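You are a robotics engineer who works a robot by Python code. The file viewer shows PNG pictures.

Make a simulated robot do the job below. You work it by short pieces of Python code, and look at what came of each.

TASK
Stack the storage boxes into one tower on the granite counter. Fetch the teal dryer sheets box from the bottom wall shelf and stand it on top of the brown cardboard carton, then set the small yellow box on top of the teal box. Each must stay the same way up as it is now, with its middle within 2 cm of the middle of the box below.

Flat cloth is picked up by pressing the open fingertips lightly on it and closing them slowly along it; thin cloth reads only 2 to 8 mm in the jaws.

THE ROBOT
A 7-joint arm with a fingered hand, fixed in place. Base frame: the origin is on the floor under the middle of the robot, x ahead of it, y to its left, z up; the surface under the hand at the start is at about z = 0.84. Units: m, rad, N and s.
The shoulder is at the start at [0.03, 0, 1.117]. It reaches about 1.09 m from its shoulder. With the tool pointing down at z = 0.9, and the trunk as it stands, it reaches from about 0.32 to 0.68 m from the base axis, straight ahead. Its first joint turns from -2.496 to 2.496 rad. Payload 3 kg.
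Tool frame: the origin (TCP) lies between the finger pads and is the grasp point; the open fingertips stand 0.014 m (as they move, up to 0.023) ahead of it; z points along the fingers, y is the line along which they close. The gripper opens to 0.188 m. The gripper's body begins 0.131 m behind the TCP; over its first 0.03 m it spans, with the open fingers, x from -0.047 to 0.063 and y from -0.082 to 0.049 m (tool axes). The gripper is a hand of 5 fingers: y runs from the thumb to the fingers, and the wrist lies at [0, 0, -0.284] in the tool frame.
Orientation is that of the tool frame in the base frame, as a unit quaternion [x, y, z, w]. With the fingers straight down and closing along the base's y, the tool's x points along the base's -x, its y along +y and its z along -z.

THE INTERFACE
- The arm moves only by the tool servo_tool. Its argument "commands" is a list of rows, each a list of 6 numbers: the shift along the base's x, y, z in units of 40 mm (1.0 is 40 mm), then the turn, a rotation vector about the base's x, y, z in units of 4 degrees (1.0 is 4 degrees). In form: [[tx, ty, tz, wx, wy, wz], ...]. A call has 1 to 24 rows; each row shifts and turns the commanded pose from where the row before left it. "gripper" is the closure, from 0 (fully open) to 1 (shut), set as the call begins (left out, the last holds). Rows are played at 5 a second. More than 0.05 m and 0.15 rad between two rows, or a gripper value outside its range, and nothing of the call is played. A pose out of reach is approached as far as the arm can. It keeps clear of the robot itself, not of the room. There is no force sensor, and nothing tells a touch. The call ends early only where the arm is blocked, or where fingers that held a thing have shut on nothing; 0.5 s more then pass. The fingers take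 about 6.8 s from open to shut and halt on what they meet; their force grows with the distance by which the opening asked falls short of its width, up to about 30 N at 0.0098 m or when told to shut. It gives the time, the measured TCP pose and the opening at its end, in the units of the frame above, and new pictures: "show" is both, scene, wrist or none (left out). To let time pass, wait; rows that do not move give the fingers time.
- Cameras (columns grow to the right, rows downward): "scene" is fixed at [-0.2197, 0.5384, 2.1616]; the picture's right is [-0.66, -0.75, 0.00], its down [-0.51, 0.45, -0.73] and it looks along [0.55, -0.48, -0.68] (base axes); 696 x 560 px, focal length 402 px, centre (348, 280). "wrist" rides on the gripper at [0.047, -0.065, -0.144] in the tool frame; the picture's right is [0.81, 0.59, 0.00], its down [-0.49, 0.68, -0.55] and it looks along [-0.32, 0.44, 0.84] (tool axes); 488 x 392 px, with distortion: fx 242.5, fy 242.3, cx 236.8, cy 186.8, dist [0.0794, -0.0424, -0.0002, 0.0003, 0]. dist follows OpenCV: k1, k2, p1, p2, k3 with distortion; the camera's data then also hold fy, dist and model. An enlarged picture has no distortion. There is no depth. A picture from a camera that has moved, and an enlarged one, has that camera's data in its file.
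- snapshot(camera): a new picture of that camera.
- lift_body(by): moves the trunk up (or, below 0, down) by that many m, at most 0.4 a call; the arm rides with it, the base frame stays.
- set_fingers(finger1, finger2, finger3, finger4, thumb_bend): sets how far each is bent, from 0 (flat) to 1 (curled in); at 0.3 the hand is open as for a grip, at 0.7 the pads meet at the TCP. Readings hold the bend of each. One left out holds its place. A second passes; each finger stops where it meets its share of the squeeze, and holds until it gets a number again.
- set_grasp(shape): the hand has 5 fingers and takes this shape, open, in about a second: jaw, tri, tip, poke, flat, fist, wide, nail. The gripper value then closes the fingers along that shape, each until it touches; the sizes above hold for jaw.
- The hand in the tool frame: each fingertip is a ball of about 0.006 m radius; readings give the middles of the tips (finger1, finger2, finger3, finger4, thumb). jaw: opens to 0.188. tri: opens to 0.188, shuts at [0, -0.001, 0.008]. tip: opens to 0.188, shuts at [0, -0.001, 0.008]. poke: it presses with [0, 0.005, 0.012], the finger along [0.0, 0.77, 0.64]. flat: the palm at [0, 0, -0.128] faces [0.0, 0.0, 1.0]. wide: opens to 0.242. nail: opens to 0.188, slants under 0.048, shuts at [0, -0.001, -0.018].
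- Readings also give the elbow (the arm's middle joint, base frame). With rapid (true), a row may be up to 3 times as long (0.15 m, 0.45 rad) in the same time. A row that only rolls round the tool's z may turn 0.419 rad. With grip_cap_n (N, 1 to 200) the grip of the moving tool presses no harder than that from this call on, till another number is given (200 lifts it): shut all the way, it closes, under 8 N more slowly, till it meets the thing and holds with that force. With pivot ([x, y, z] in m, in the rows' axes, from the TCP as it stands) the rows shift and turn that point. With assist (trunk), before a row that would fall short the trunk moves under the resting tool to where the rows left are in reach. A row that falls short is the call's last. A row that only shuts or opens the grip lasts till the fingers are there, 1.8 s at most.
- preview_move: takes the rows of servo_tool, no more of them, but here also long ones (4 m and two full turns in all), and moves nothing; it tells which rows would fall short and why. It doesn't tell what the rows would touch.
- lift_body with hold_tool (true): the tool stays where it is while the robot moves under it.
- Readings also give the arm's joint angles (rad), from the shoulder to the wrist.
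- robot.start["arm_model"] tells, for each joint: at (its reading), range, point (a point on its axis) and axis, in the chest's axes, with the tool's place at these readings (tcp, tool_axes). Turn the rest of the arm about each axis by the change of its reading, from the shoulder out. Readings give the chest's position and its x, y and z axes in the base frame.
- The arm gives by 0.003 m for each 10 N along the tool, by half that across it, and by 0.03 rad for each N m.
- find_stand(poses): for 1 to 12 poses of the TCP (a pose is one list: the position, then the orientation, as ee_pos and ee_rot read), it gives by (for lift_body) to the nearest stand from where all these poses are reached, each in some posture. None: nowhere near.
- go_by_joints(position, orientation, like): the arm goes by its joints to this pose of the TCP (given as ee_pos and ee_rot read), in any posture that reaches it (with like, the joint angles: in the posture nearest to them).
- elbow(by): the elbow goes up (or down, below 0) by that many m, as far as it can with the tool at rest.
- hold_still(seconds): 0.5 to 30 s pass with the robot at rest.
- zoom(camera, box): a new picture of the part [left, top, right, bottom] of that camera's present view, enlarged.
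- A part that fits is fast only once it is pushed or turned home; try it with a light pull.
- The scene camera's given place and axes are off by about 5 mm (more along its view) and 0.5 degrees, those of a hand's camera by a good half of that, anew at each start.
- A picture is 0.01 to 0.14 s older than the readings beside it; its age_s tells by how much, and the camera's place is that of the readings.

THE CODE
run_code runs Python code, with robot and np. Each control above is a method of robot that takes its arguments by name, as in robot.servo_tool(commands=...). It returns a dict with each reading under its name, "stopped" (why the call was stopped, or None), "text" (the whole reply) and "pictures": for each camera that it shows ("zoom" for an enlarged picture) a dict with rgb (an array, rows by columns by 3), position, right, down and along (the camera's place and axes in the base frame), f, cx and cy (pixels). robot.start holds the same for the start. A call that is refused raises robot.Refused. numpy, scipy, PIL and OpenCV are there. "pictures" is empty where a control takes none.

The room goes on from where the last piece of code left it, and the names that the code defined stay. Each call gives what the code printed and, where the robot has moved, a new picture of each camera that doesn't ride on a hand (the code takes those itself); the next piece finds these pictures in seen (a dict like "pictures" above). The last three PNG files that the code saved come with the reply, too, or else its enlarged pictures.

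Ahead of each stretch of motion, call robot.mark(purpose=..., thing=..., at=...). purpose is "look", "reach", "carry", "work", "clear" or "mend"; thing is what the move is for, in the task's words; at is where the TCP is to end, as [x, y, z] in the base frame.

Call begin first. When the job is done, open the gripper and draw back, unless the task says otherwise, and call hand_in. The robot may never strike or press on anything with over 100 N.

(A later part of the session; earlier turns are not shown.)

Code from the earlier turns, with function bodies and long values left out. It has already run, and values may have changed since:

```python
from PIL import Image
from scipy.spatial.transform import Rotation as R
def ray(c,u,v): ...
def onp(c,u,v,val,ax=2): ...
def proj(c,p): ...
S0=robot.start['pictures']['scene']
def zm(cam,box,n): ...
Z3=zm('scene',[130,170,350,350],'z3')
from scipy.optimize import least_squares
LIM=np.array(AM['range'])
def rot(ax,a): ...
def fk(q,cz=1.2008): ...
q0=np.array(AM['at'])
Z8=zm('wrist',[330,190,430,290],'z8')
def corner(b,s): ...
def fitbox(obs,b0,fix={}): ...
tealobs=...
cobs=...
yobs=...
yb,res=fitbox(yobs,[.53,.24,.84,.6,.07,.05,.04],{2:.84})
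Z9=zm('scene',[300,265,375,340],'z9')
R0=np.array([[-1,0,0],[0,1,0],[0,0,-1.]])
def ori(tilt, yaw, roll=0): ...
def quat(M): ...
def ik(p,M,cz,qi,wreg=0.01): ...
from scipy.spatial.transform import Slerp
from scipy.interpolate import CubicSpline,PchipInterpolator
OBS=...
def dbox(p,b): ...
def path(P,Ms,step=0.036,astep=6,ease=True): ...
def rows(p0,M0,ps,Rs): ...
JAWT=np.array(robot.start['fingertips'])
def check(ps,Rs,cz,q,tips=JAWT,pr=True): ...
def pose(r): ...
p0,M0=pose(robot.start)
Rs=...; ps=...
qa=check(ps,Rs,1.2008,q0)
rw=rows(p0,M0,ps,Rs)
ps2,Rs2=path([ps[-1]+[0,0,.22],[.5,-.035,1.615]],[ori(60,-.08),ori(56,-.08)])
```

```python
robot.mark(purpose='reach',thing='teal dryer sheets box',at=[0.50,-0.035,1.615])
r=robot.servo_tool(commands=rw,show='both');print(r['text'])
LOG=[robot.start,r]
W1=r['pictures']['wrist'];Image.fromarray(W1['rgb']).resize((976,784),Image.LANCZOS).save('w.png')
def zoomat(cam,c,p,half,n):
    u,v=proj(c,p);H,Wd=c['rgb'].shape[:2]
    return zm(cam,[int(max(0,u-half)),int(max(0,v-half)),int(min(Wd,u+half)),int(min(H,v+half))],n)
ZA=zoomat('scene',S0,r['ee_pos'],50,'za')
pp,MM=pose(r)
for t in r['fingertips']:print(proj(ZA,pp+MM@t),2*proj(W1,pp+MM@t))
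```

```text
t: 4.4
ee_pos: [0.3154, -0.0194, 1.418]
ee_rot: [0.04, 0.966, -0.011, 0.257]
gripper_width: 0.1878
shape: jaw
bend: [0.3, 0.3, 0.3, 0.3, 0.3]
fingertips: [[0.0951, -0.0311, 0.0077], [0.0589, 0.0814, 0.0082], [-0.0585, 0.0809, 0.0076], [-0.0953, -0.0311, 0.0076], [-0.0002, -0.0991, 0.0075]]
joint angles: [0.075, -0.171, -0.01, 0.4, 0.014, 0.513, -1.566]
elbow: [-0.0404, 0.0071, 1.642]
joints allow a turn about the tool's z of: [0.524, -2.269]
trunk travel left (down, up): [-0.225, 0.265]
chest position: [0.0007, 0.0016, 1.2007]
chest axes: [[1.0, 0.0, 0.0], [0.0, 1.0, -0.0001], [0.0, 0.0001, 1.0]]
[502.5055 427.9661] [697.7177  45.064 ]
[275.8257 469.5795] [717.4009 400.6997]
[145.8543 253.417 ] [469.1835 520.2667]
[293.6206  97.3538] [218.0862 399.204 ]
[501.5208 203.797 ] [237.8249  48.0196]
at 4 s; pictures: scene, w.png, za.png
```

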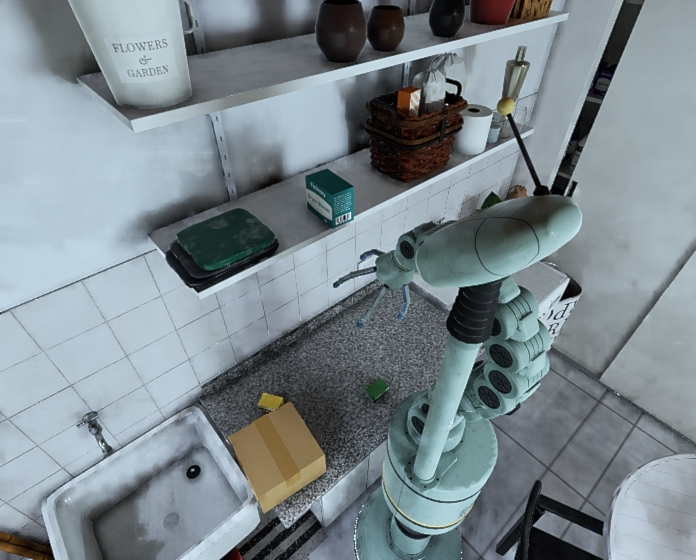

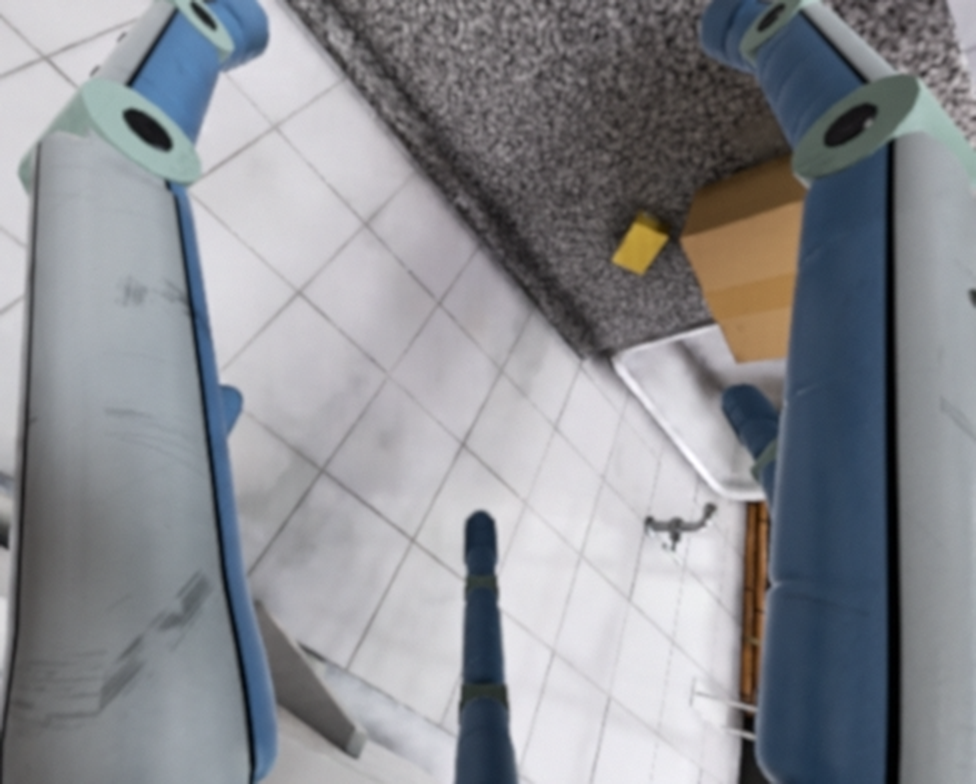

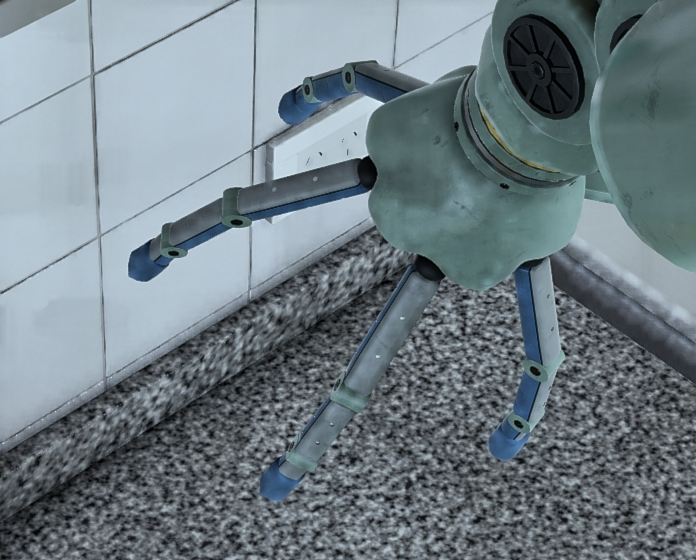

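```python
ZB=zm('wrist',[280,70,410,190],'zb')
r=robot.lift_body(by=0.22);print(r['text']);LOG.append(r)
W2=robot.snapshot(camera='wrist')['pictures']['wrist'];Image.fromarray(W2['rgb']).resize((976,784),Image.LANCZOS).save('w.png')
ZC=zoomat('scene',S0,np.array(r['ee_pos'])+[.06,0,0],65,'zc')
pp,MM=pose(r)
for t in r['fingertips']:print(proj(ZC,pp+MM@t))
```

```text
t: 7.6
ee_pos: [0.3146, -0.0192, 1.6373]
ee_rot: [0.04, 0.966, -0.012, 0.256]
gripper_width: 0.1878
shape: jaw
bend: [0.3, 0.3, 0.3, 0.3, 0.3]
fingertips: [[0.0951, -0.0311, 0.0077], [0.0589, 0.0814, 0.0082], [-0.0585, 0.0809, 0.0076], [-0.0953, -0.0311, 0.0076], [-0.0002, -0.0991, 0.0075]]
joint angles: [0.075, -0.173, -0.01, 0.4, 0.016, 0.513, -1.567]
elbow: [-0.0424, 0.0092, 1.8638]
trunk travel left (down, up): [-0.445, 0.045]
chest position: [-0.001, -0.0007, 1.4211]
chest axes: [[1.0, 0.0, 0.0], [0.0, 1.0, -0.0001], [0.0, 0.0001, 1.0]]
[559.7761 461.6223]
[357.4238 486.1234]
[240.4684 298.8605]
[372.3323 177.4661]
[557.0161 275.7161]
at 8 s; pictures: scene, zb.png, w.png, zc.png
```

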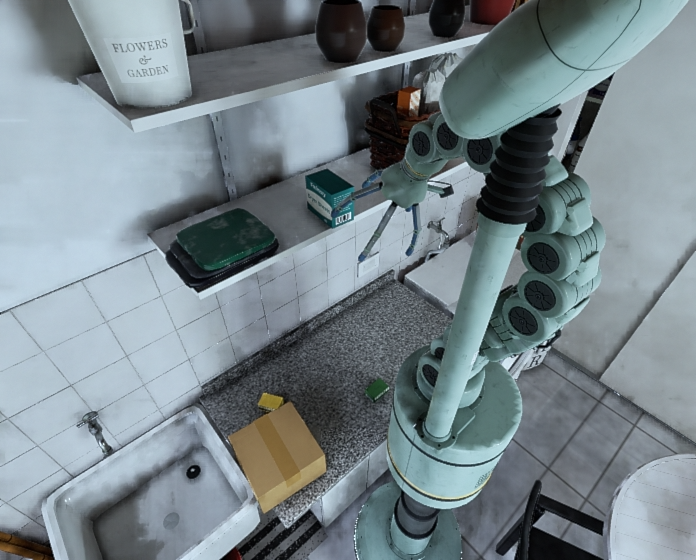

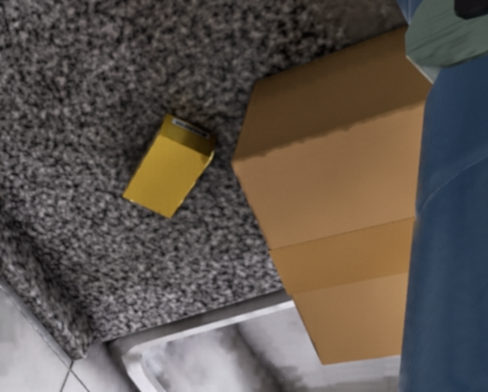

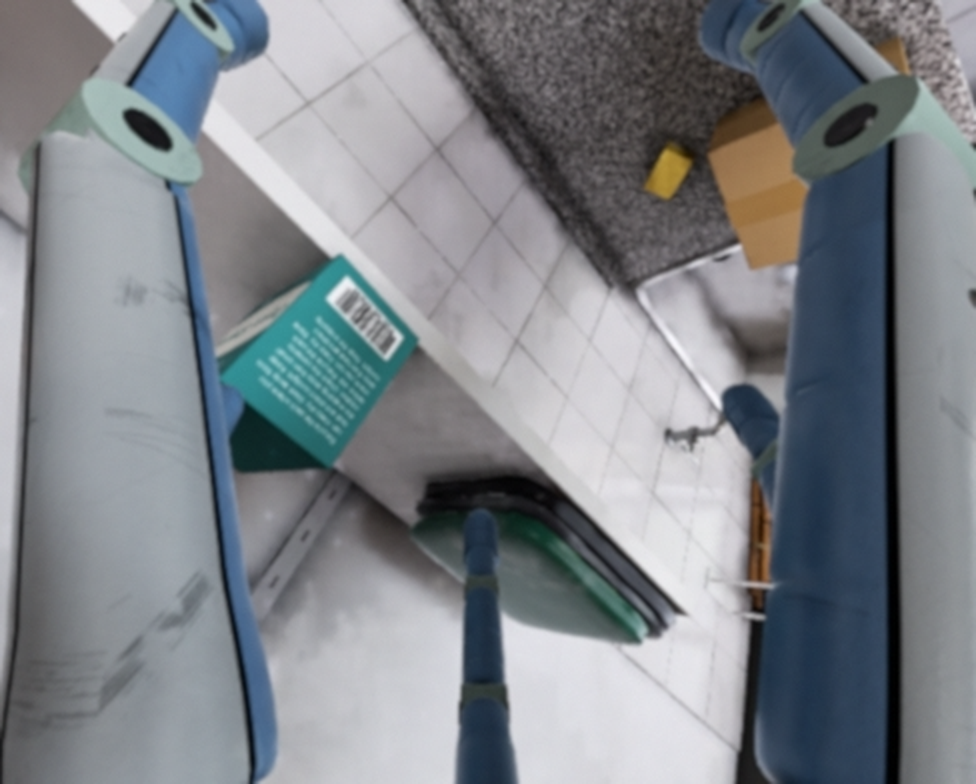

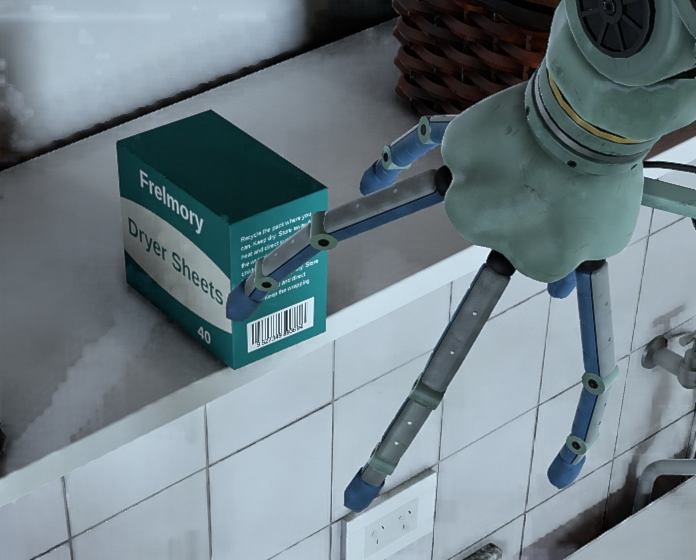

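```python
def big(v,n,k=2):Image.fromarray(v['rgb']).resize((v['rgb'].shape[1]*k,v['rgb'].shape[0]*k),Image.LANCZOS).save(n+'.png')
ZD=zm('wrist',[95,120,225,245],'zd');big(ZD,'zd')
ZE=zm('wrist',[310,10,470,150],'ze');big(ZE,'ze')
big(ZB,'zb')
for Z in (ZD,ZE,ZB):print({a:b for a,b in Z.items() if a!='rgb'})
```

```text
{'position': array([ 0.1969, -0.0744,  1.739 ]), 'right': array([-0.6513,  0.6423, -0.4041]), 'down': array([0.2105, 0.6646, 0.7169]), 'along': array([ 0.729 ,  0.3818, -0.5681]), 'f': 763.6, 'cx': 481.2, 'cy': 209.1, 'age_s': 0.04}
{'position': array([ 0.1969, -0.0744,  1.739 ]), 'right': array([-0.6513,  0.6423, -0.4041]), 'down': array([0.2105, 0.6646, 0.7169]), 'along': array([ 0.729 ,  0.3818, -0.5681]), 'f': 696.9, 'cx': -183.3, 'cy': 493.6, 'age_s': 0.04}
{'position': array([ 0.1963, -0.0735,  1.5195]), 'right': array([-0.6523,  0.6412, -0.4043]), 'down': array([0.2103, 0.6656, 0.7161]), 'along': array([ 0.7282,  0.3821, -0.569 ]), 'f': 804.6, 'cx': -105.7, 'cy': 380.9, 'age_s': 0.026}
at 8 s; pictures: zd.png, ze.png, zb.png
```

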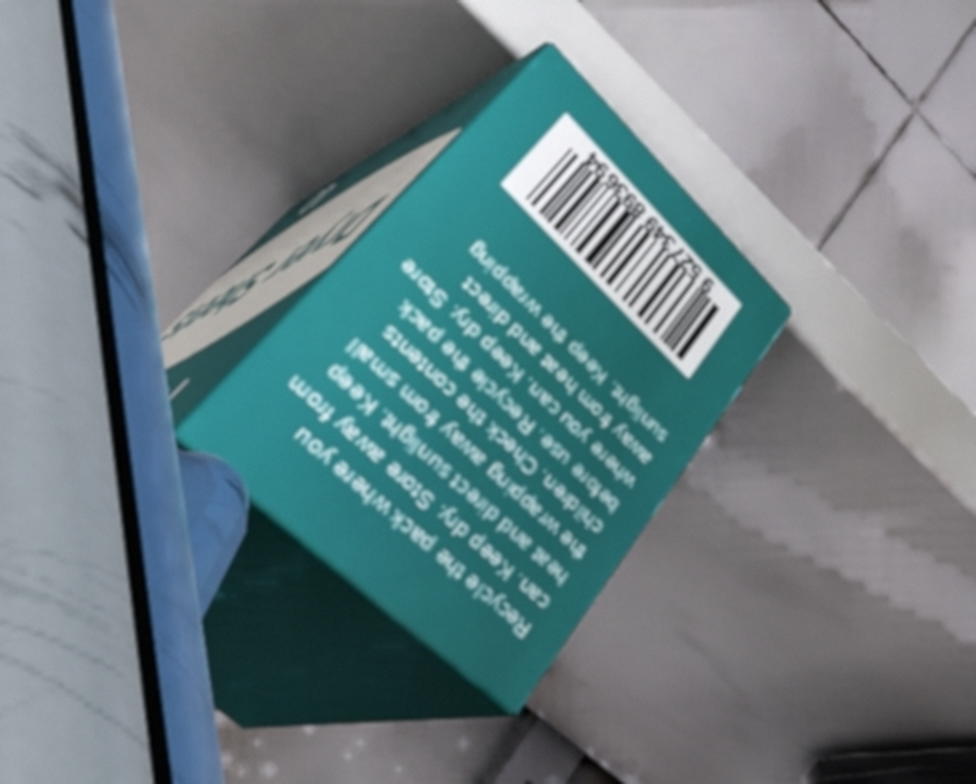

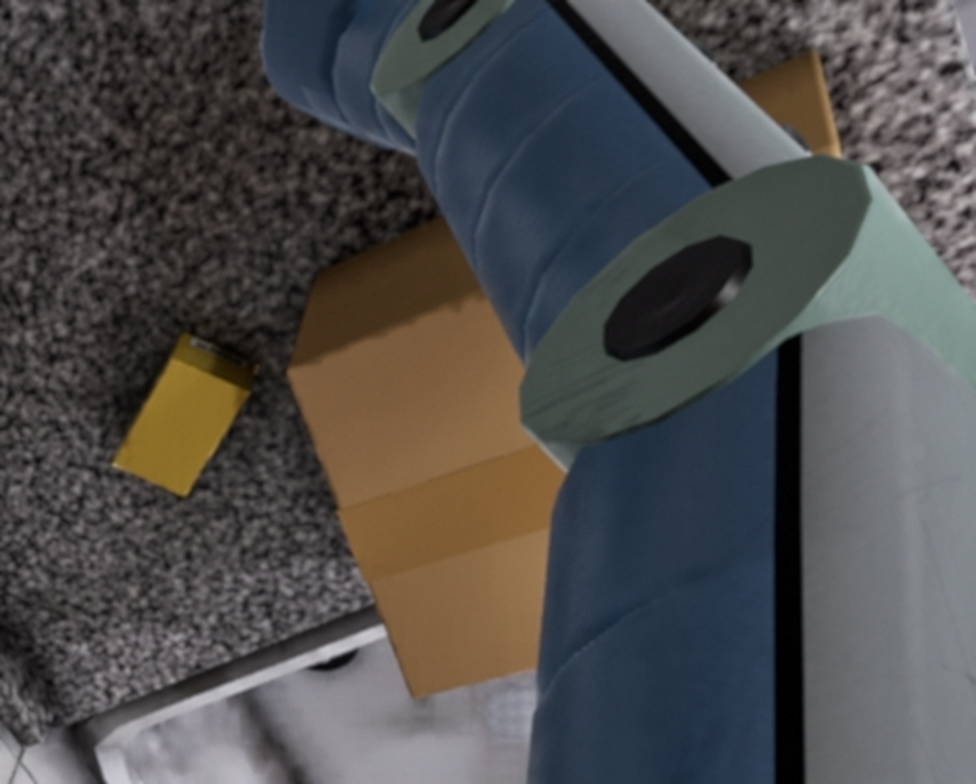

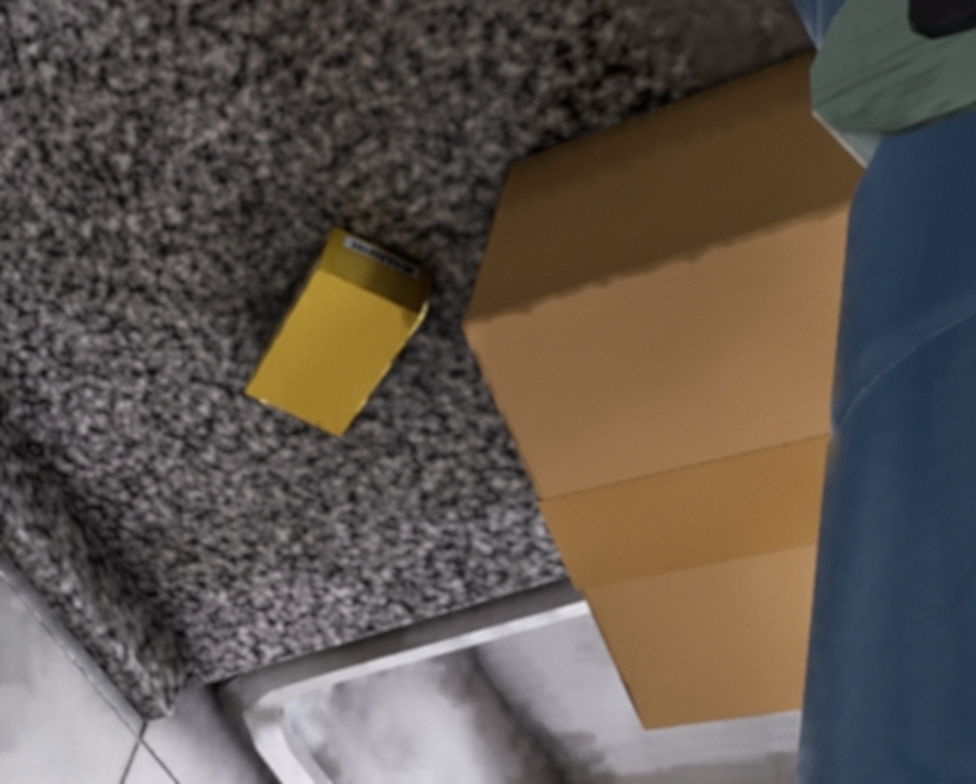

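```python
h=lambda u,v:(u/2,v/2)
tealobs+=[(ZD,(-1,-1,0),h(549,39)),(ZD,(-1,1,0),h(794,312)),(ZD,(-1,1,1),h(516,716)),(ZD,(-1,-1,1),h(175,436)),(ZD,(1,1,1),h(244,728))]
cobs+=[(ZB,(1,-1,0),h(512,163)),(ZB,(1,-1,1),h(463,324)),(ZB,(1,1,1),h(646,729)),(ZE,(1,-1,0),h(318,272)),(ZE,(1,-1,1),h(288,372)),(ZE,(1,1,1),h(415,699)),(ZE,(-1,-1,0),h(816,50))]
yobs+=[(ZB,(1,-1,1),h(245,393)),(ZB,(1,1,1),h(340,436)),(ZB,(-1,1,1),h(426,312)),(ZB,(-1,-1,0),h(335,229)),(ZB,(-1,1,0),h(431,271)),(ZE,(1,-1,1),h(111,465)),(ZE,(1,1,1),h(185,497)),(ZE,(-1,-1,0),h(185,333)),(Z8,(1,-1,0),(176,238)),(Z8,(1,-1,1),(204,290))]
def tips(r):
    pp,MM=pose(r);return pp+np.array(r['fingertips'])@MM.T
tipobs=[(Z9,p,uv) for p,uv in zip(tips(LOG[0]),[(529,410),(310,483),(162,346),(287,208),(503,244)])]
tipobs+=[(ZA,p,uv) for p,uv in zip(tips(LOG[1]),[(503,446),(275,487),(143,267),(292,111)])]
tipobs+=[(ZC,p,uv) for p,uv in zip(tips(LOG[2]),[(561,475),(358,499),(238,309),(371,185),(559,286)])]
tipobs+=[(W1,p,h(*uv)) for p,uv in zip(tips(LOG[1]),[(727,32),(740,402),(480,526),(225,403),(242,34)])]
def adj(c,e):
    sc=abs(c['position'][2]-2.1616)<1e-3;e=e[:6] if sc else e[6:]
    A=np.array([c['right'],c['down'],c['along']]).T;B=A@R.from_rotvec(e[3:6]).as_matrix()
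    d=dict(c);d['position']=c['position']+A@e[:3];d['right'],d['down'],d['along']=B.T;return d
PRI=np.array([.005,.005,.008,.008,.008,.008,.003,.003,.005,.005,.005,.005])
def sig(c,base=1):
    sc=abs(c['position'][2]-2.1616)<1e-3
    return c['f']*(0.35/402 if sc else 0.5/242)*base
def bundle(groups,b0,extra=None):
    def f(v):
        e=v[:12];out=[e/PRI];B=v[12:].reshape(-1,7)
        for g,b in zip(groups,B):
            out+=[(proj(adj(c,e),corner(b,s))-uv)/sig(c) for c,s,uv in g]
        for c,p,uv in tipobs:
            out.append((proj(adj(c,e),p)-uv)/(c['f']*0.0015/np.linalg.norm(p-c['position'])))
        out.append([(B[1][2]-B[2][2])/.0005,(B[1][2]-.84)/.005])
        if extra:out.append(extra(B))
        return np.concatenate(out)
    r=least_squares(f,np.r_[np.zeros(12),np.ravel(b0)]);sd=np.sqrt(np.diag(np.linalg.inv(r.jac.T@r.jac)))
    return r.x[:12],r.x[12:].reshape(-1,7),r.fun,sd
E,B,res,sd=bundle([tealobs,cobs,yobs],[[.51,-.04,1.545,-.08,.12,.07,.1],[.34,.337,.84,-.12,.21,.21,.12],yb])
print(E,B,sd[12:].reshape(-1,7),res.round(1),sep='\n')
```

```text
[-0.0007 -0.0028  0.0025  0.0038  0.0015 -0.0026 -0.0041 -0.0007  0.0065
  0.0008 -0.0023  0.0025]
[[ 0.5027 -0.0336  1.5598 -0.0817  0.1185  0.0689  0.0987]
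 [ 0.3491  0.3291  0.8388 -0.1233  0.2163  0.2186  0.1191]
 [ 0.5372  0.238   0.8388  0.5776  0.0749  0.0488  0.0328]]
[[0.0011 0.0007 0.0009 0.005  0.001  0.0005 0.0006]
 [0.0013 0.0011 0.0014 0.0033 0.0008 0.0008 0.0013]
 [0.0012 0.001  0.0013 0.0098 0.0008 0.0008 0.0011]]
[-0.1 -0.6  0.3  0.5  0.2 -0.3 -1.4 -0.2  1.3  0.2 -0.5  0.5 -0.  -0.5
  0.4 -0.4  0.2 -0.3 -0.8  0.2 -0.1 -0.5  0.4  0.4  0.3 -0.3  0.9  0.9
 -0.1 -0.5 -0.4 -0.1 -0.3 -0.5  0.9 -0.1 -0.2 -0.8  0.4 -0.1 -0.4  0.3
  1.   1.  -0.1  0.1 -0.5 -0.5 -0.5  0.1 -0.   0.3 -0.3  0.9  0.4  0.1
  0.9 -0.7  0.4 -0.1 -0.9 -0.3 -0.3  0.4 -0.2  0.3  0.4  0.8 -0.  -0.2
  0.3 -0.2 -0.3 -0.1 -0.3  0.1 -1.6  0.6 -0.6 -0.5  0.9  0.6  1.2 -0.4
  0.2 -0.5 -0.2 -0.5 -0.3 -0.   0.2  0.4 -0.3 -0.3 -0.2 -0.7  0.7  0.3
  0.4  0.1 -0.7  0.1 -0.7 -0.7 -0.4 -0.5  0.3  0.3  0.1  0.2 -0.5 -0.4
 -0.4 -0.3  0.7  0.4  0.5  1.4 -0.7  0.6  0.1 -0.6 -0.2  0.4 -0.1  0.2
 -1.  -0.   0.1  0.2 -0.1 -0.2]
at 8 s; pictures: none, as the robot has not moved
```

```python
r=robot.set_grasp(shape='tri');print(r['text']);LOG.append(r)
TB=B[0].copy();CB=B[1].copy();YB=B[2].copy()
yaw=TB[3];Mg=ori(57,yaw)
pg=np.array([TB[0],TB[1],TB[2]])+rot('z',yaw)@np.array([-0.008,0.004,0.068])
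print(pg, (np.array(r['fingertips'])@Mg.T+pg))
pp,MM=pose(r)
ps,Rs=path([pp,pg+rot('z',yaw)@[-.07,0,0.012],pg],[MM,Mg,Mg],step=0.028)
check(ps,Rs,1.421,np.array(r['joint angles']),np.array(r['fingertips']))
rw=rows(pp,MM,ps,Rs);print(len(rw),robot.preview_move(commands=rw)['text'])
```

```text
t: 8.5
ee_pos: [0.3148, -0.0194, 1.6378]
ee_rot: [0.04, 0.965, -0.012, 0.257]
gripper_width: 0.1879
shape: tri
bend: [0.02, 0.3, 0.3, 0.02, 0.3]
fingertips: [[0.1309, -0.0432, -0.0129], [0.0589, 0.0814, 0.0082], [-0.0585, 0.0809, 0.0076], [-0.1314, -0.0434, -0.0123], [-0.0002, -0.0991, 0.0075]]
joint angles: [0.075, -0.171, -0.01, 0.4, 0.016, 0.513, -1.567]
elbow: [-0.0418, 0.0113, 1.8606]
trunk travel left (down, up): [-0.445, 0.045]
chest position: [-0.001, -0.0008, 1.4211]
chest axes: [[1.0, 0.0, 0.0], [0.0, 1.0, 0.0], [0.0, 0.0, 1.0]]
[ 0.4951 -0.0289  1.6278] [[ 0.3751 -0.0624  1.5674]
 [ 0.4569  0.0559  1.5889]
 [ 0.5547  0.0474  1.6533]
 [ 0.5947 -0.0806  1.7097]
 [ 0.4912 -0.128   1.6217]]
[ 0.324 -0.019  1.638] [ 0.07 -0.17 -0.01  0.4   0.02  0.51 -1.56] 0.0 {'sh1': (0.312, 0.114), 'sh2': (0.191, 0.173), 'trays': (0.3, 0.108), 'carton': (0.419, 0.646)}
[ 0.343 -0.02   1.639] [ 0.07 -0.15 -0.01  0.39  0.02  0.5  -1.56] 0.0 {'sh1': (0.301, 0.107), 'sh2': (0.175, 0.166), 'trays': (0.289, 0.101), 'carton': (0.419, 0.646)}
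[ 0.368 -0.021  1.64 ] [ 0.07 -0.13 -0.01  0.38  0.02  0.49 -1.56] 0.0 {'sh1': (0.287, 0.102), 'sh2': (0.153, 0.148), 'trays': (0.275, 0.097), 'carton': (0.419, 0.646)}
[ 0.393 -0.022  1.64 ] [ 0.07 -0.11 -0.01  0.37  0.02  0.47 -1.56] 0.0 {'sh1': (0.273, 0.088), 'sh2': (0.132, 0.133), 'trays': (0.262, 0.097), 'carton': (0.419, 0.646)}
[ 0.418 -0.023  1.64 ] [ 0.07 -0.09 -0.01  0.36  0.02  0.46 -1.56] 0.0 {'sh1': (0.261, 0.072), 'sh2': (0.112, 0.121), 'trays': (0.25, 0.099), 'carton': (0.419, 0.646)}
[ 0.443 -0.024  1.639] [ 0.07 -0.07 -0.02  0.35  0.02  0.45 -1.56] 0.0 {'sh1': (0.248, 0.052), 'sh2': (0.091, 0.112), 'trays': (0.239, 0.088), 'carton': (0.419, 0.645)}
[ 0.468 -0.026  1.634] [ 0.08 -0.04 -0.01  0.34  0.02  0.45 -1.56] 0.0 {'sh1': (0.235, 0.035), 'sh2': (0.073, 0.11), 'trays': (0.228, 0.084), 'carton': (0.419, 0.642)}
[ 0.486 -0.028  1.63 ] [ 0.08 -0.02 -0.01  0.33  0.02  0.44 -1.56] 0.0 {'sh1': (0.225, 0.028), 'sh2': (0.061, 0.114), 'trays': (0.22, 0.085), 'carton': (0.419, 0.638)}
[ 0.495 -0.029  1.628] [ 0.08 -0.02 -0.01  0.32  0.02  0.44 -1.56] 0.0 {'sh1': (0.22, 0.026), 'sh2': (0.057, 0.116), 'trays': (0.217, 0.086), 'carton': (0.419, 0.636)}
9 every row is in reach
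fingertips at the last pose, as now bent (base frame): [[0.375, -0.062, 1.567], [0.457, 0.056, 1.59], [0.555, 0.048, 1.654], [0.595, -0.08, 1.711], [0.492, -0.129, 1.622]]
at 8 s; pictures: scene
```

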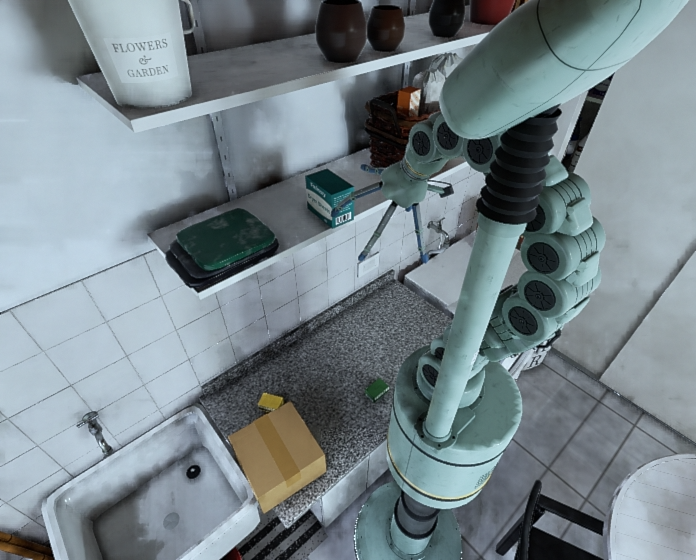

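```python
pg=np.array([TB[0],TB[1],TB[2]])+rot('z',yaw)@np.array([-0.009,0.004,0.074])
ps,Rs=path([pp,pg+rot('z',yaw)@[-.07,0,0.004],pg],[MM,Mg,Mg],step=0.028)
robot.mark(purpose='reach',thing='teal dryer sheets box',at=pg.tolist())
r=robot.servo_tool(commands=rows(pp,MM,ps,Rs),gripper=0.33,show='both');print(pg,r['text']);LOG.append(r)
print((tips(r)-TB[:3])@rot('z',yaw))
big(r['pictures']['wrist'],'w')
ZF=zm('scene',[280,110,420,250],'zf')
```

```text
[ 0.4941 -0.0288  1.6338] t: 11.0
ee_pos: [0.4943, -0.0287, 1.6339]
ee_rot: [0.04, 0.958, -0.01, 0.283]
gripper_width: 0.1261
shape: tri
bend: [0.01, 0.43, 0.43, 0.0, 0.43]
fingertips: [[0.1341, -0.0429, -0.0143], [0.0409, 0.0566, 0.0074], [-0.0406, 0.056, 0.0086], [-0.1373, -0.0454, -0.0185], [0.0006, -0.069, 0.0068]]
joint angles: [0.056, -0.012, -0.002, 0.314, -0.007, 0.449, -1.543]
elbow: [0.1211, -0.0055, 1.866]
joints allow a turn about the tool's z of: [3.665, -1.745]
trunk travel left (down, up): [-0.445, 0.045]
chest position: [-0.0009, -0.0007, 1.4211]
chest axes: [[1.0, 0.0, -0.0001], [0.0, 1.0, -0.0001], [0.0001, 0.0001, 1.0]]
[[-0.1292 -0.0385  0.0131]
 [-0.0391  0.0609  0.0458]
 [ 0.03    0.0601  0.0891]
 [ 0.0964 -0.0416  0.164 ]
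 [-0.0056 -0.0648  0.0678]]
at 11 s; pictures: scene, w.png, zf.png
```

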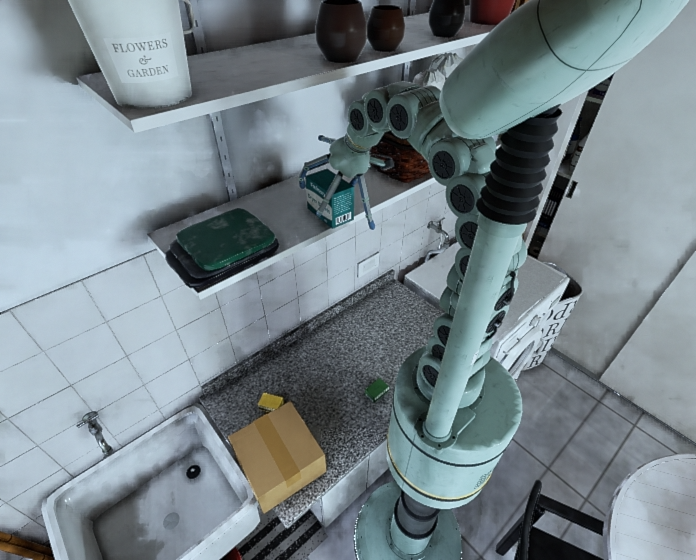

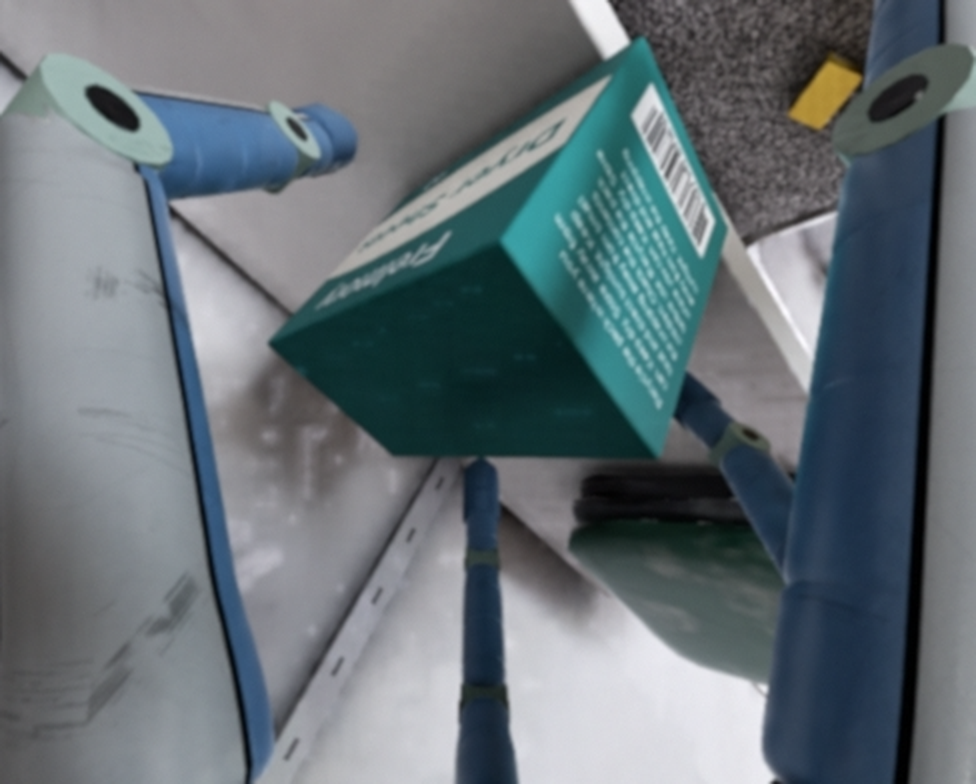

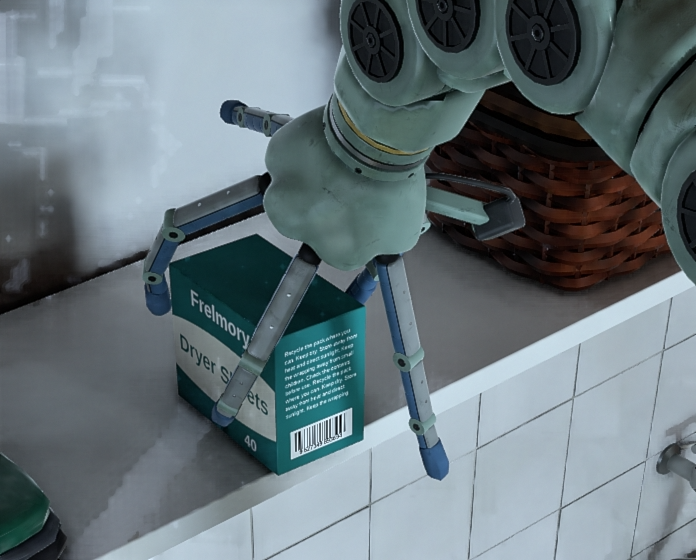

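```python
W3=r['pictures']['wrist']
o3=[(W3,(-1,-1,0),h(642,35)),(W3,(-1,1,0),h(728,228)),(W3,(-1,1,1),h(660,459)),(W3,(-1,-1,1),h(500,240)),(W3,(1,1,1),h(392,455)),(W3,(1,-1,1),h(267,344))]
for c,s,uv in o3:print(proj(adj(c,E),corner(TB,s))-uv)
E,B,res,sd=bundle([tealobs+o3,cobs,yobs],B);print(E,B,sep='\n')
assert np.linalg.norm(B[0][:3]-TB[:3])<0.004
TB=B[0].copy();CB=B[1].copy();YB=B[2].copy()
r=robot.servo_tool(commands=[[0]*6],gripper=1.0,grip_cap_n=18,show='both');print(r['text']);LOG.append(r)
print((tips(r)-TB[:3])@rot('z',yaw))
big(r['pictures']['wrist'],'w')
```

```text
[-0.4794  1.7187]
[-0.5957  1.639 ]
[-1.0363  0.9747]
[0.2198 1.1732]
[0.6071 1.4442]
[-0.4305  0.416 ]
[-0.0009 -0.0035  0.0035  0.0033  0.0017 -0.0006 -0.0037 -0.0005  0.0068
  0.0016 -0.0044  0.0043]
[[ 0.5022 -0.034   1.5599 -0.0827  0.1185  0.0684  0.0985]
 [ 0.3504  0.3293  0.8386 -0.1254  0.2163  0.2185  0.1193]
 [ 0.5384  0.2378  0.8386  0.5744  0.0748  0.0489  0.0328]]
t: 14.2
ee_pos: [0.4944, -0.0283, 1.6334]
ee_rot: [0.04, 0.958, -0.01, 0.283]
gripper_width: 0.0724
shape: tri
bend: [0.14, 0.55, 0.55, 0.14, 0.55]
fingertips: [[0.1164, -0.0388, -0.0002], [0.0249, 0.0339, 0.0076], [-0.0245, 0.0352, 0.0078], [-0.1165, -0.0375, -0.0017], [0.0002, -0.0421, 0.0065]]
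joint angles: [0.056, -0.012, -0.003, 0.316, -0.007, 0.449, -1.543]
elbow: [0.1211, -0.0055, 1.866]
joints allow a turn about the tool's z of: [3.665, -1.745]
trunk travel left (down, up): [-0.445, 0.045]
chest position: [-0.0009, -0.0007, 1.4211]
chest axes: [[1.0, 0.0, -0.0001], [0.0, 1.0, -0.0001], [0.0001, 0.0001, 1.0]]
[[-0.1061 -0.0335  0.0103]
 [-0.025   0.039   0.0537]
 [ 0.0166  0.0402  0.0804]
 [ 0.0886 -0.0327  0.1381]
 [-0.0049 -0.037   0.0678]]
at 14 s; pictures: scene, w.png
```

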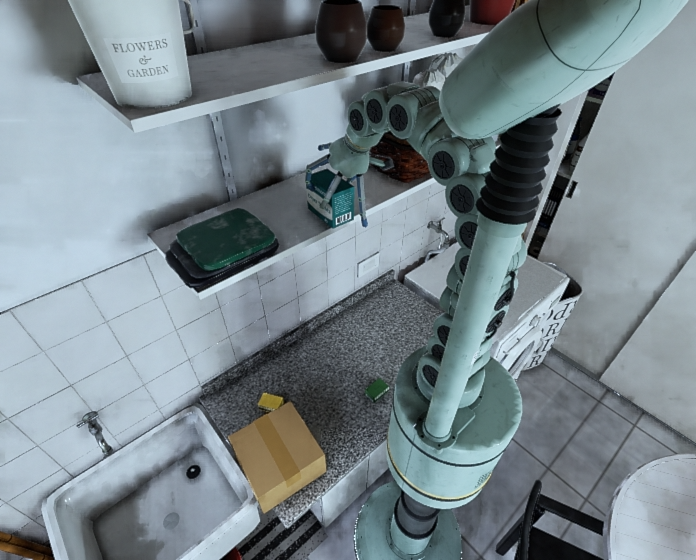

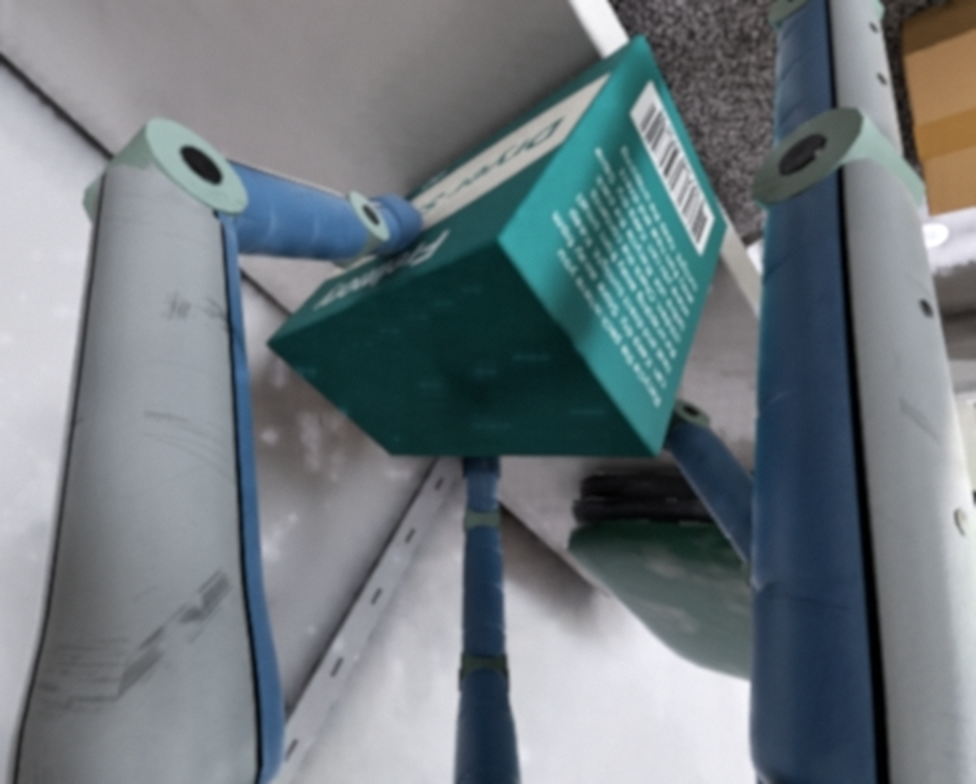

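```python
rg=r;pG,MG=pose(rg);W4=r['pictures']['wrist']
TB2=TB.copy();TB2[1]-=0.0003
relp=MG.T@(TB2[:3]-pG);relR=MG.T@rot('z',TB[3])
ctop=np.array([CB[0],CB[1],CB[2]+CB[6]])
def place(y):
    M=rot('z',y)@relR.T;return ctop-M@relp,M
qn=np.array(r['joint angles'])
for y in (-0.125,0.35,0.8,1.445):
    p,M=place(y)
    for cz in (1.03,1.1,1.2):
        q,e=ik(p,M,cz,np.array([-.8,0,0,.55,0,.2,-1.57]));print(y,cz,p,q.round(2),round(e,4))
    print(robot.find_stand(poses=[list(p)+quat(M),[.538,.238,.86]+quat(ori(90,.575)),[.35,.33,1.09]+quat(ori(90,y))])['text'])
for y,mid in ((-.125,[.29,.26,1.50]),(.6,[.30,.26,1.50])):
    ps,Rs=path([pG,pG+[-.012,.001,.015],[.40,-.015,1.652],[.325,.05,1.64],[.30,.16,1.59],mid],[MG,MG,MG,ori(57,y*.2),ori(57,y*.6),ori(57,y)],step=.034)
    check(ps,Rs,1.421,qn,np.array(r['fingertips']))
    print(len(ps),robot.preview_move(commands=rows(pG,MG,ps,Rs))['text'])
print('tray',[onp(adj(Z3,E),*uv,1.585) for uv in [(195,368),(470,240),(116,265)]],onp(adj(Z3,E),217,386,1.56))
```

```text
-0.125 1.03 [0.3429 0.3356 1.0313] [-0.94  0.06 -0.33  0.42  0.11  0.34 -0.35] 0.0
-0.125 1.1 [0.3429 0.3356 1.0313] [-0.98  0.09 -0.38  0.47  0.21  0.27 -0.31] 0.0
-0.125 1.2 [0.3429 0.3356 1.0313] [-1.02  0.16 -0.44  0.5   0.38  0.18 -0.27] 0.0
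by: 0.0
0.35 1.03 [0.3408 0.3315 1.0313] [-0.98 -0.01 -0.24  0.52  0.18  0.21 -0.97] 0.0
0.35 1.1 [0.3408 0.3315 1.0313] [-1.04  0.03 -0.26  0.57  0.3   0.12 -0.98] 0.0
0.35 1.2 [0.3408 0.3315 1.0313] [-1.09  0.11 -0.24  0.62  0.52 -0.02 -1.09] 0.0
by: 0.0
0.8 1.03 [0.3408 0.3271 1.0313] [-0.81 -0.04 -0.    0.56  0.01  0.15 -1.56] 0.0
0.8 1.1 [0.3408 0.3271 1.0313] [-0.81 -0.   -0.    0.61  0.01  0.04 -1.56] 0.0
0.8 1.2 [0.3408 0.3271 1.0313] [-0.81  0.09 -0.    0.65  0.01 -0.09 -1.57] 0.005
by: 0.0
1.445 1.03 [0.3441 0.3218 1.0313] [-0.62  0.01  0.29  0.49 -0.19  0.25 -2.41] 0.0
1.445 1.1 [0.3441 0.3218 1.0313] [-0.56  0.05  0.33  0.54 -0.31  0.17 -2.42] 0.0
1.445 1.2 [0.3441 0.3218 1.0313] [-0.49  0.13  0.35  0.59 -0.55  0.06 -2.34] 0.0
by: 0.0
[ 0.488 -0.028  1.644] [ 0.06 -0.01 -0.    0.3  -0.01  0.47 -1.54] 0.0 {'sh1': (0.238, 0.056), 'sh2': (0.05, 0.1), 'trays': (0.231, 0.135), 'carton': (0.419, 0.666)}
[ 0.469 -0.026  1.65 ] [ 0.05 -0.03 -0.    0.31 -0.01  0.47 -1.54] 0.0 {'sh1': (0.249, 0.067), 'sh2': (0.063, 0.095), 'trays': (0.24, 0.133), 'carton': (0.419, 0.67)}
[ 0.435 -0.022  1.652] [ 0.05 -0.07 -0.01  0.34 -0.    0.48 -1.54] 0.0 {'sh1': (0.264, 0.072), 'sh2': (0.093, 0.103), 'trays': (0.251, 0.13), 'carton': (0.419, 0.67)}
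[ 0.402 -0.015  1.652] [ 0.04 -0.1  -0.01  0.36  0.    0.48 -1.53] 0.0 {'sh1': (0.279, 0.088), 'sh2': (0.124, 0.12), 'trays': (0.263, 0.13), 'carton': (0.419, 0.668)}
[ 0.373 -0.002  1.651] [ 0.01 -0.13 -0.03  0.38  0.02  0.49 -1.52] 0.0 {'sh1': (0.293, 0.104), 'sh2': (0.152, 0.141), 'trays': (0.273, 0.123), 'carton': (0.419, 0.662)}
[0.346 0.021 1.646] [-0.05 -0.16 -0.06  0.39  0.06  0.49 -1.49] 0.0 {'sh1': (0.306, 0.114), 'sh2': (0.179, 0.164), 'trays': (0.279, 0.114), 'carton': (0.419, 0.651)}
[0.327 0.047 1.641] [-0.12 -0.18 -0.1   0.41  0.12  0.49 -1.45] 0.0 {'sh1': (0.314, 0.123), 'sh2': (0.199, 0.183), 'trays': (0.28, 0.107), 'carton': (0.419, 0.638)}
[0.317 0.073 1.633] [-0.21 -0.18 -0.16  0.41  0.19  0.49 -1.38] 0.0 {'sh1': (0.315, 0.125), 'sh2': (0.211, 0.192), 'trays': (0.275, 0.1), 'carton': (0.419, 0.622)}
[0.309 0.103 1.621] [-0.31 -0.18 -0.23  0.42  0.27  0.49 -1.29] 0.0 {'sh1': (0.311, 0.123), 'sh2': (0.222, 0.206), 'trays': (0.268, 0.097), 'carton': (0.419, 0.602)}
[0.304 0.133 1.605] [-0.41 -0.17 -0.3   0.42  0.35  0.49 -1.2 ] 0.0 {'sh1': (0.305, 0.116), 'sh2': (0.232, 0.222), 'trays': (0.261, 0.081), 'carton': (0.419, 0.581)}
[0.3   0.161 1.589] [-0.5  -0.16 -0.36  0.42  0.42  0.49 -1.12] 0.0 {'sh1': (0.297, 0.104), 'sh2': (0.242, 0.236), 'trays': (0.255, 0.058), 'carton': (0.419, 0.56)}
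[0.296 0.187 1.571] [-0.58 -0.15 -0.41  0.42  0.48  0.48 -1.03] 0.0 {'sh1': (0.289, 0.09), 'sh2': (0.252, 0.251), 'trays': (0.249, 0.046), 'carton': (0.419, 0.539)}
[0.293 0.212 1.551] [-0.65 -0.13 -0.46  0.42  0.54  0.47 -0.95] 0.0 {'sh1': (0.279, 0.077), 'sh2': (0.265, 0.268), 'trays': (0.243, 0.046), 'carton': (0.419, 0.516)}
[0.291 0.236 1.528] [-0.71 -0.11 -0.5   0.43  0.59  0.46 -0.88] 0.0 {'sh1': (0.269, 0.064), 'sh2': (0.279, 0.286), 'trays': (0.237, 0.049), 'carton': (0.419, 0.492)}
[0.29  0.252 1.509] [-0.75 -0.1  -0.52  0.43  0.63  0.46 -0.82] 0.0 {'sh1': (0.26, 0.058), 'sh2': (0.29, 0.301), 'trays': (0.232, 0.05), 'carton': (0.419, 0.474)}
[0.29 0.26 1.5 ] [-0.77 -0.09 -0.54  0.43  0.64  0.45 -0.79] 0.0 {'sh1': (0.256, 0.056), 'sh2': (0.295, 0.309), 'trays': (0.229, 0.051), 'carton': (0.419, 0.465)}
16 every row is in reach
fingertips at the last pose, as now bent (base frame): [[0.189, 0.233, 1.437], [0.277, 0.295, 1.481], [0.319, 0.291, 1.509], [0.381, 0.21, 1.567], [0.289, 0.218, 1.495]]
[ 0.488 -0.028  1.644] [ 0.06 -0.01 -0.    0.3  -0.01  0.47 -1.54] 0.0 {'sh1': (0.238, 0.056), 'sh2': (0.05, 0.1), 'trays': (0.231, 0.135), 'carton': (0.419, 0.666)}
[ 0.469 -0.026  1.65 ] [ 0.05 -0.03 -0.    0.31 -0.01  0.47 -1.54] 0.0 {'sh1': (0.249, 0.067), 'sh2': (0.063, 0.095), 'trays': (0.24, 0.133), 'carton': (0.419, 0.67)}
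[ 0.435 -0.022  1.652] [ 0.05 -0.07 -0.01  0.34 -0.    0.48 -1.54] 0.0 {'sh1': (0.264, 0.072), 'sh2': (0.093, 0.103), 'trays': (0.251, 0.13), 'carton': (0.419, 0.67)}
[ 0.402 -0.015  1.652] [ 0.04 -0.1  -0.01  0.36  0.    0.48 -1.53] 0.0 {'sh1': (0.279, 0.088), 'sh2': (0.123, 0.12), 'trays': (0.263, 0.13), 'carton': (0.419, 0.668)}
[ 0.373 -0.002  1.651] [ 0.01 -0.13 -0.01  0.38  0.01  0.48 -1.56] 0.0 {'sh1': (0.293, 0.104), 'sh2': (0.152, 0.141), 'trays': (0.275, 0.122), 'carton': (0.419, 0.664)}
[0.346 0.021 1.646] [-0.04 -0.16 -0.02  0.39  0.03  0.49 -1.57] 0.0 {'sh1': (0.306, 0.116), 'sh2': (0.179, 0.164), 'trays': (0.283, 0.114), 'carton': (0.419, 0.654)}
[0.327 0.046 1.641] [-0.11 -0.18 -0.04  0.41  0.07  0.49 -1.58] 0.0 {'sh1': (0.314, 0.127), 'sh2': (0.199, 0.182), 'trays': (0.285, 0.109), 'carton': (0.419, 0.642)}
[0.316 0.073 1.633] [-0.18 -0.19 -0.06  0.42  0.12  0.48 -1.58] 0.0 {'sh1': (0.314, 0.13), 'sh2': (0.21, 0.191), 'trays': (0.281, 0.106), 'carton': (0.419, 0.628)}
[0.308 0.103 1.621] [-0.28 -0.19 -0.09  0.44  0.17  0.47 -1.57] 0.0 {'sh1': (0.31, 0.127), 'sh2': (0.22, 0.204), 'trays': (0.273, 0.086), 'carton': (0.419, 0.609)}
[0.302 0.133 1.605] [-0.38 -0.19 -0.13  0.45  0.23  0.45 -1.56] 0.0 {'sh1': (0.302, 0.114), 'sh2': (0.229, 0.22), 'trays': (0.262, 0.058), 'carton': (0.419, 0.588)}
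[0.3   0.161 1.589] [-0.48 -0.19 -0.16  0.47  0.27  0.42 -1.56] 0.0 {'sh1': (0.291, 0.099), 'sh2': (0.235, 0.234), 'trays': (0.25, 0.042), 'carton': (0.419, 0.567)}
[0.3   0.187 1.571] [-0.57 -0.18 -0.18  0.49  0.31  0.39 -1.56] 0.0 {'sh1': (0.278, 0.083), 'sh2': (0.24, 0.246), 'trays': (0.238, 0.032), 'carton': (0.419, 0.545)}
[0.3   0.212 1.551] [-0.65 -0.17 -0.2   0.5   0.35  0.36 -1.57] 0.0 {'sh1': (0.263, 0.066), 'sh2': (0.248, 0.261), 'trays': (0.225, 0.029), 'carton': (0.419, 0.521)}
[0.3   0.235 1.528] [-0.73 -0.16 -0.21  0.52  0.38  0.33 -1.58] 0.0 {'sh1': (0.247, 0.049), 'sh2': (0.256, 0.278), 'trays': (0.213, 0.03), 'carton': (0.419, 0.495)}
[0.3   0.252 1.509] [-0.78 -0.14 -0.21  0.54  0.4   0.3  -1.6 ] 0.0 {'sh1': (0.235, 0.039), 'sh2': (0.262, 0.292), 'trays': (0.204, 0.03), 'carton': (0.419, 0.475)}
[0.3  0.26 1.5 ] [-0.8  -0.14 -0.21  0.54  0.41  0.28 -1.61] 0.0 {'sh1': (0.229, 0.037), 'sh2': (0.265, 0.299), 'trays': (0.2, 0.031), 'carton': (0.419, 0.466)}
16 every row is in reach
fingertips at the last pose, as now bent (base frame): [[0.242, 0.173, 1.438], [0.267, 0.278, 1.482], [0.3, 0.302, 1.509], [0.401, 0.283, 1.567], [0.326, 0.228, 1.495]]
tray [array([0.4497, 0.3823, 1.585 ]), array([0.4442, 0.1668, 1.585 ]), array([0.5895, 0.3773, 1.585 ])] [0.4519 0.3722 1.56  ]
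at 14 s; pictures: scene
```

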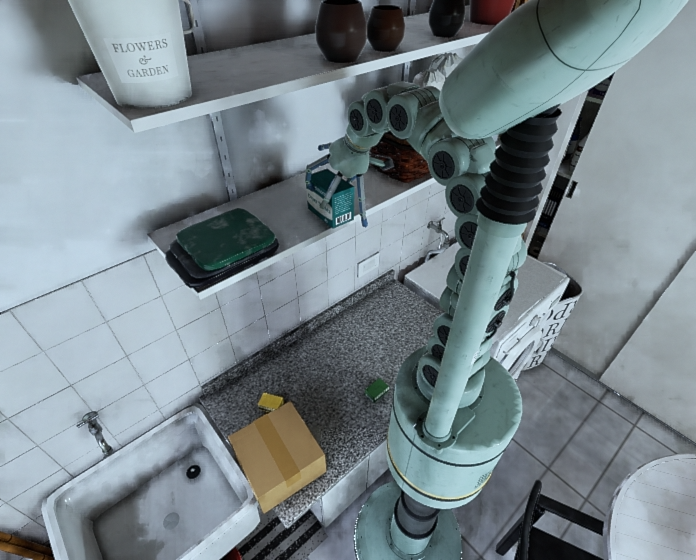

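```python
pP,MP=place(CB[3])
robot.mark(purpose='carry',thing='teal dryer sheets box',at=pP.tolist())
ps=pG+np.array([[0,0,.004],[-.003,0,.011],[-.012,.001,.016],[-.025,.002,.018]])
r=robot.servo_tool(commands=rows(pG,MG,ps,[R.from_matrix(MG)]*4),show='wrist');print(r['text']);LOG.append(r)
def tealmask(c):
    a=c['rgb'].astype(int);return (a[...,1]>a[...,0]*1.6+10)&(a[...,1]>a[...,2]*0.85)
def iou(a,b):return (a&b).sum()/(a|b).sum()
print(iou(tealmask(W4),tealmask(r['pictures']['wrist'])))
big(r['pictures']['wrist'],'w')
```

```text
t: 15.5
ee_pos: [0.4694, -0.0268, 1.6513]
ee_rot: [0.04, 0.958, -0.01, 0.283]
gripper_width: 0.0723
shape: tri
bend: [0.13, 0.55, 0.55, 0.25, 0.55]
fingertips: [[0.1166, -0.0378, -0.0004], [0.0249, 0.0339, 0.0076], [-0.0245, 0.0346, 0.0069], [-0.1023, -0.0326, 0.0054], [0.0005, -0.0427, 0.0075]]
joint angles: [0.052, -0.031, -0.002, 0.311, -0.01, 0.473, -1.539]
elbow: [0.0972, -0.0024, 1.8747]
joints allow a turn about the tool's z of: [2.269, -1.745]
trunk travel left (down, up): [-0.445, 0.045]
chest position: [-0.0007, -0.0009, 1.4211]
chest axes: [[1.0, 0.0, -0.0002], [0.0, 1.0, 0.0001], [0.0002, -0.0001, 1.0]]
0.9594929857007533
at 16 s; pictures: scene, w.png
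```

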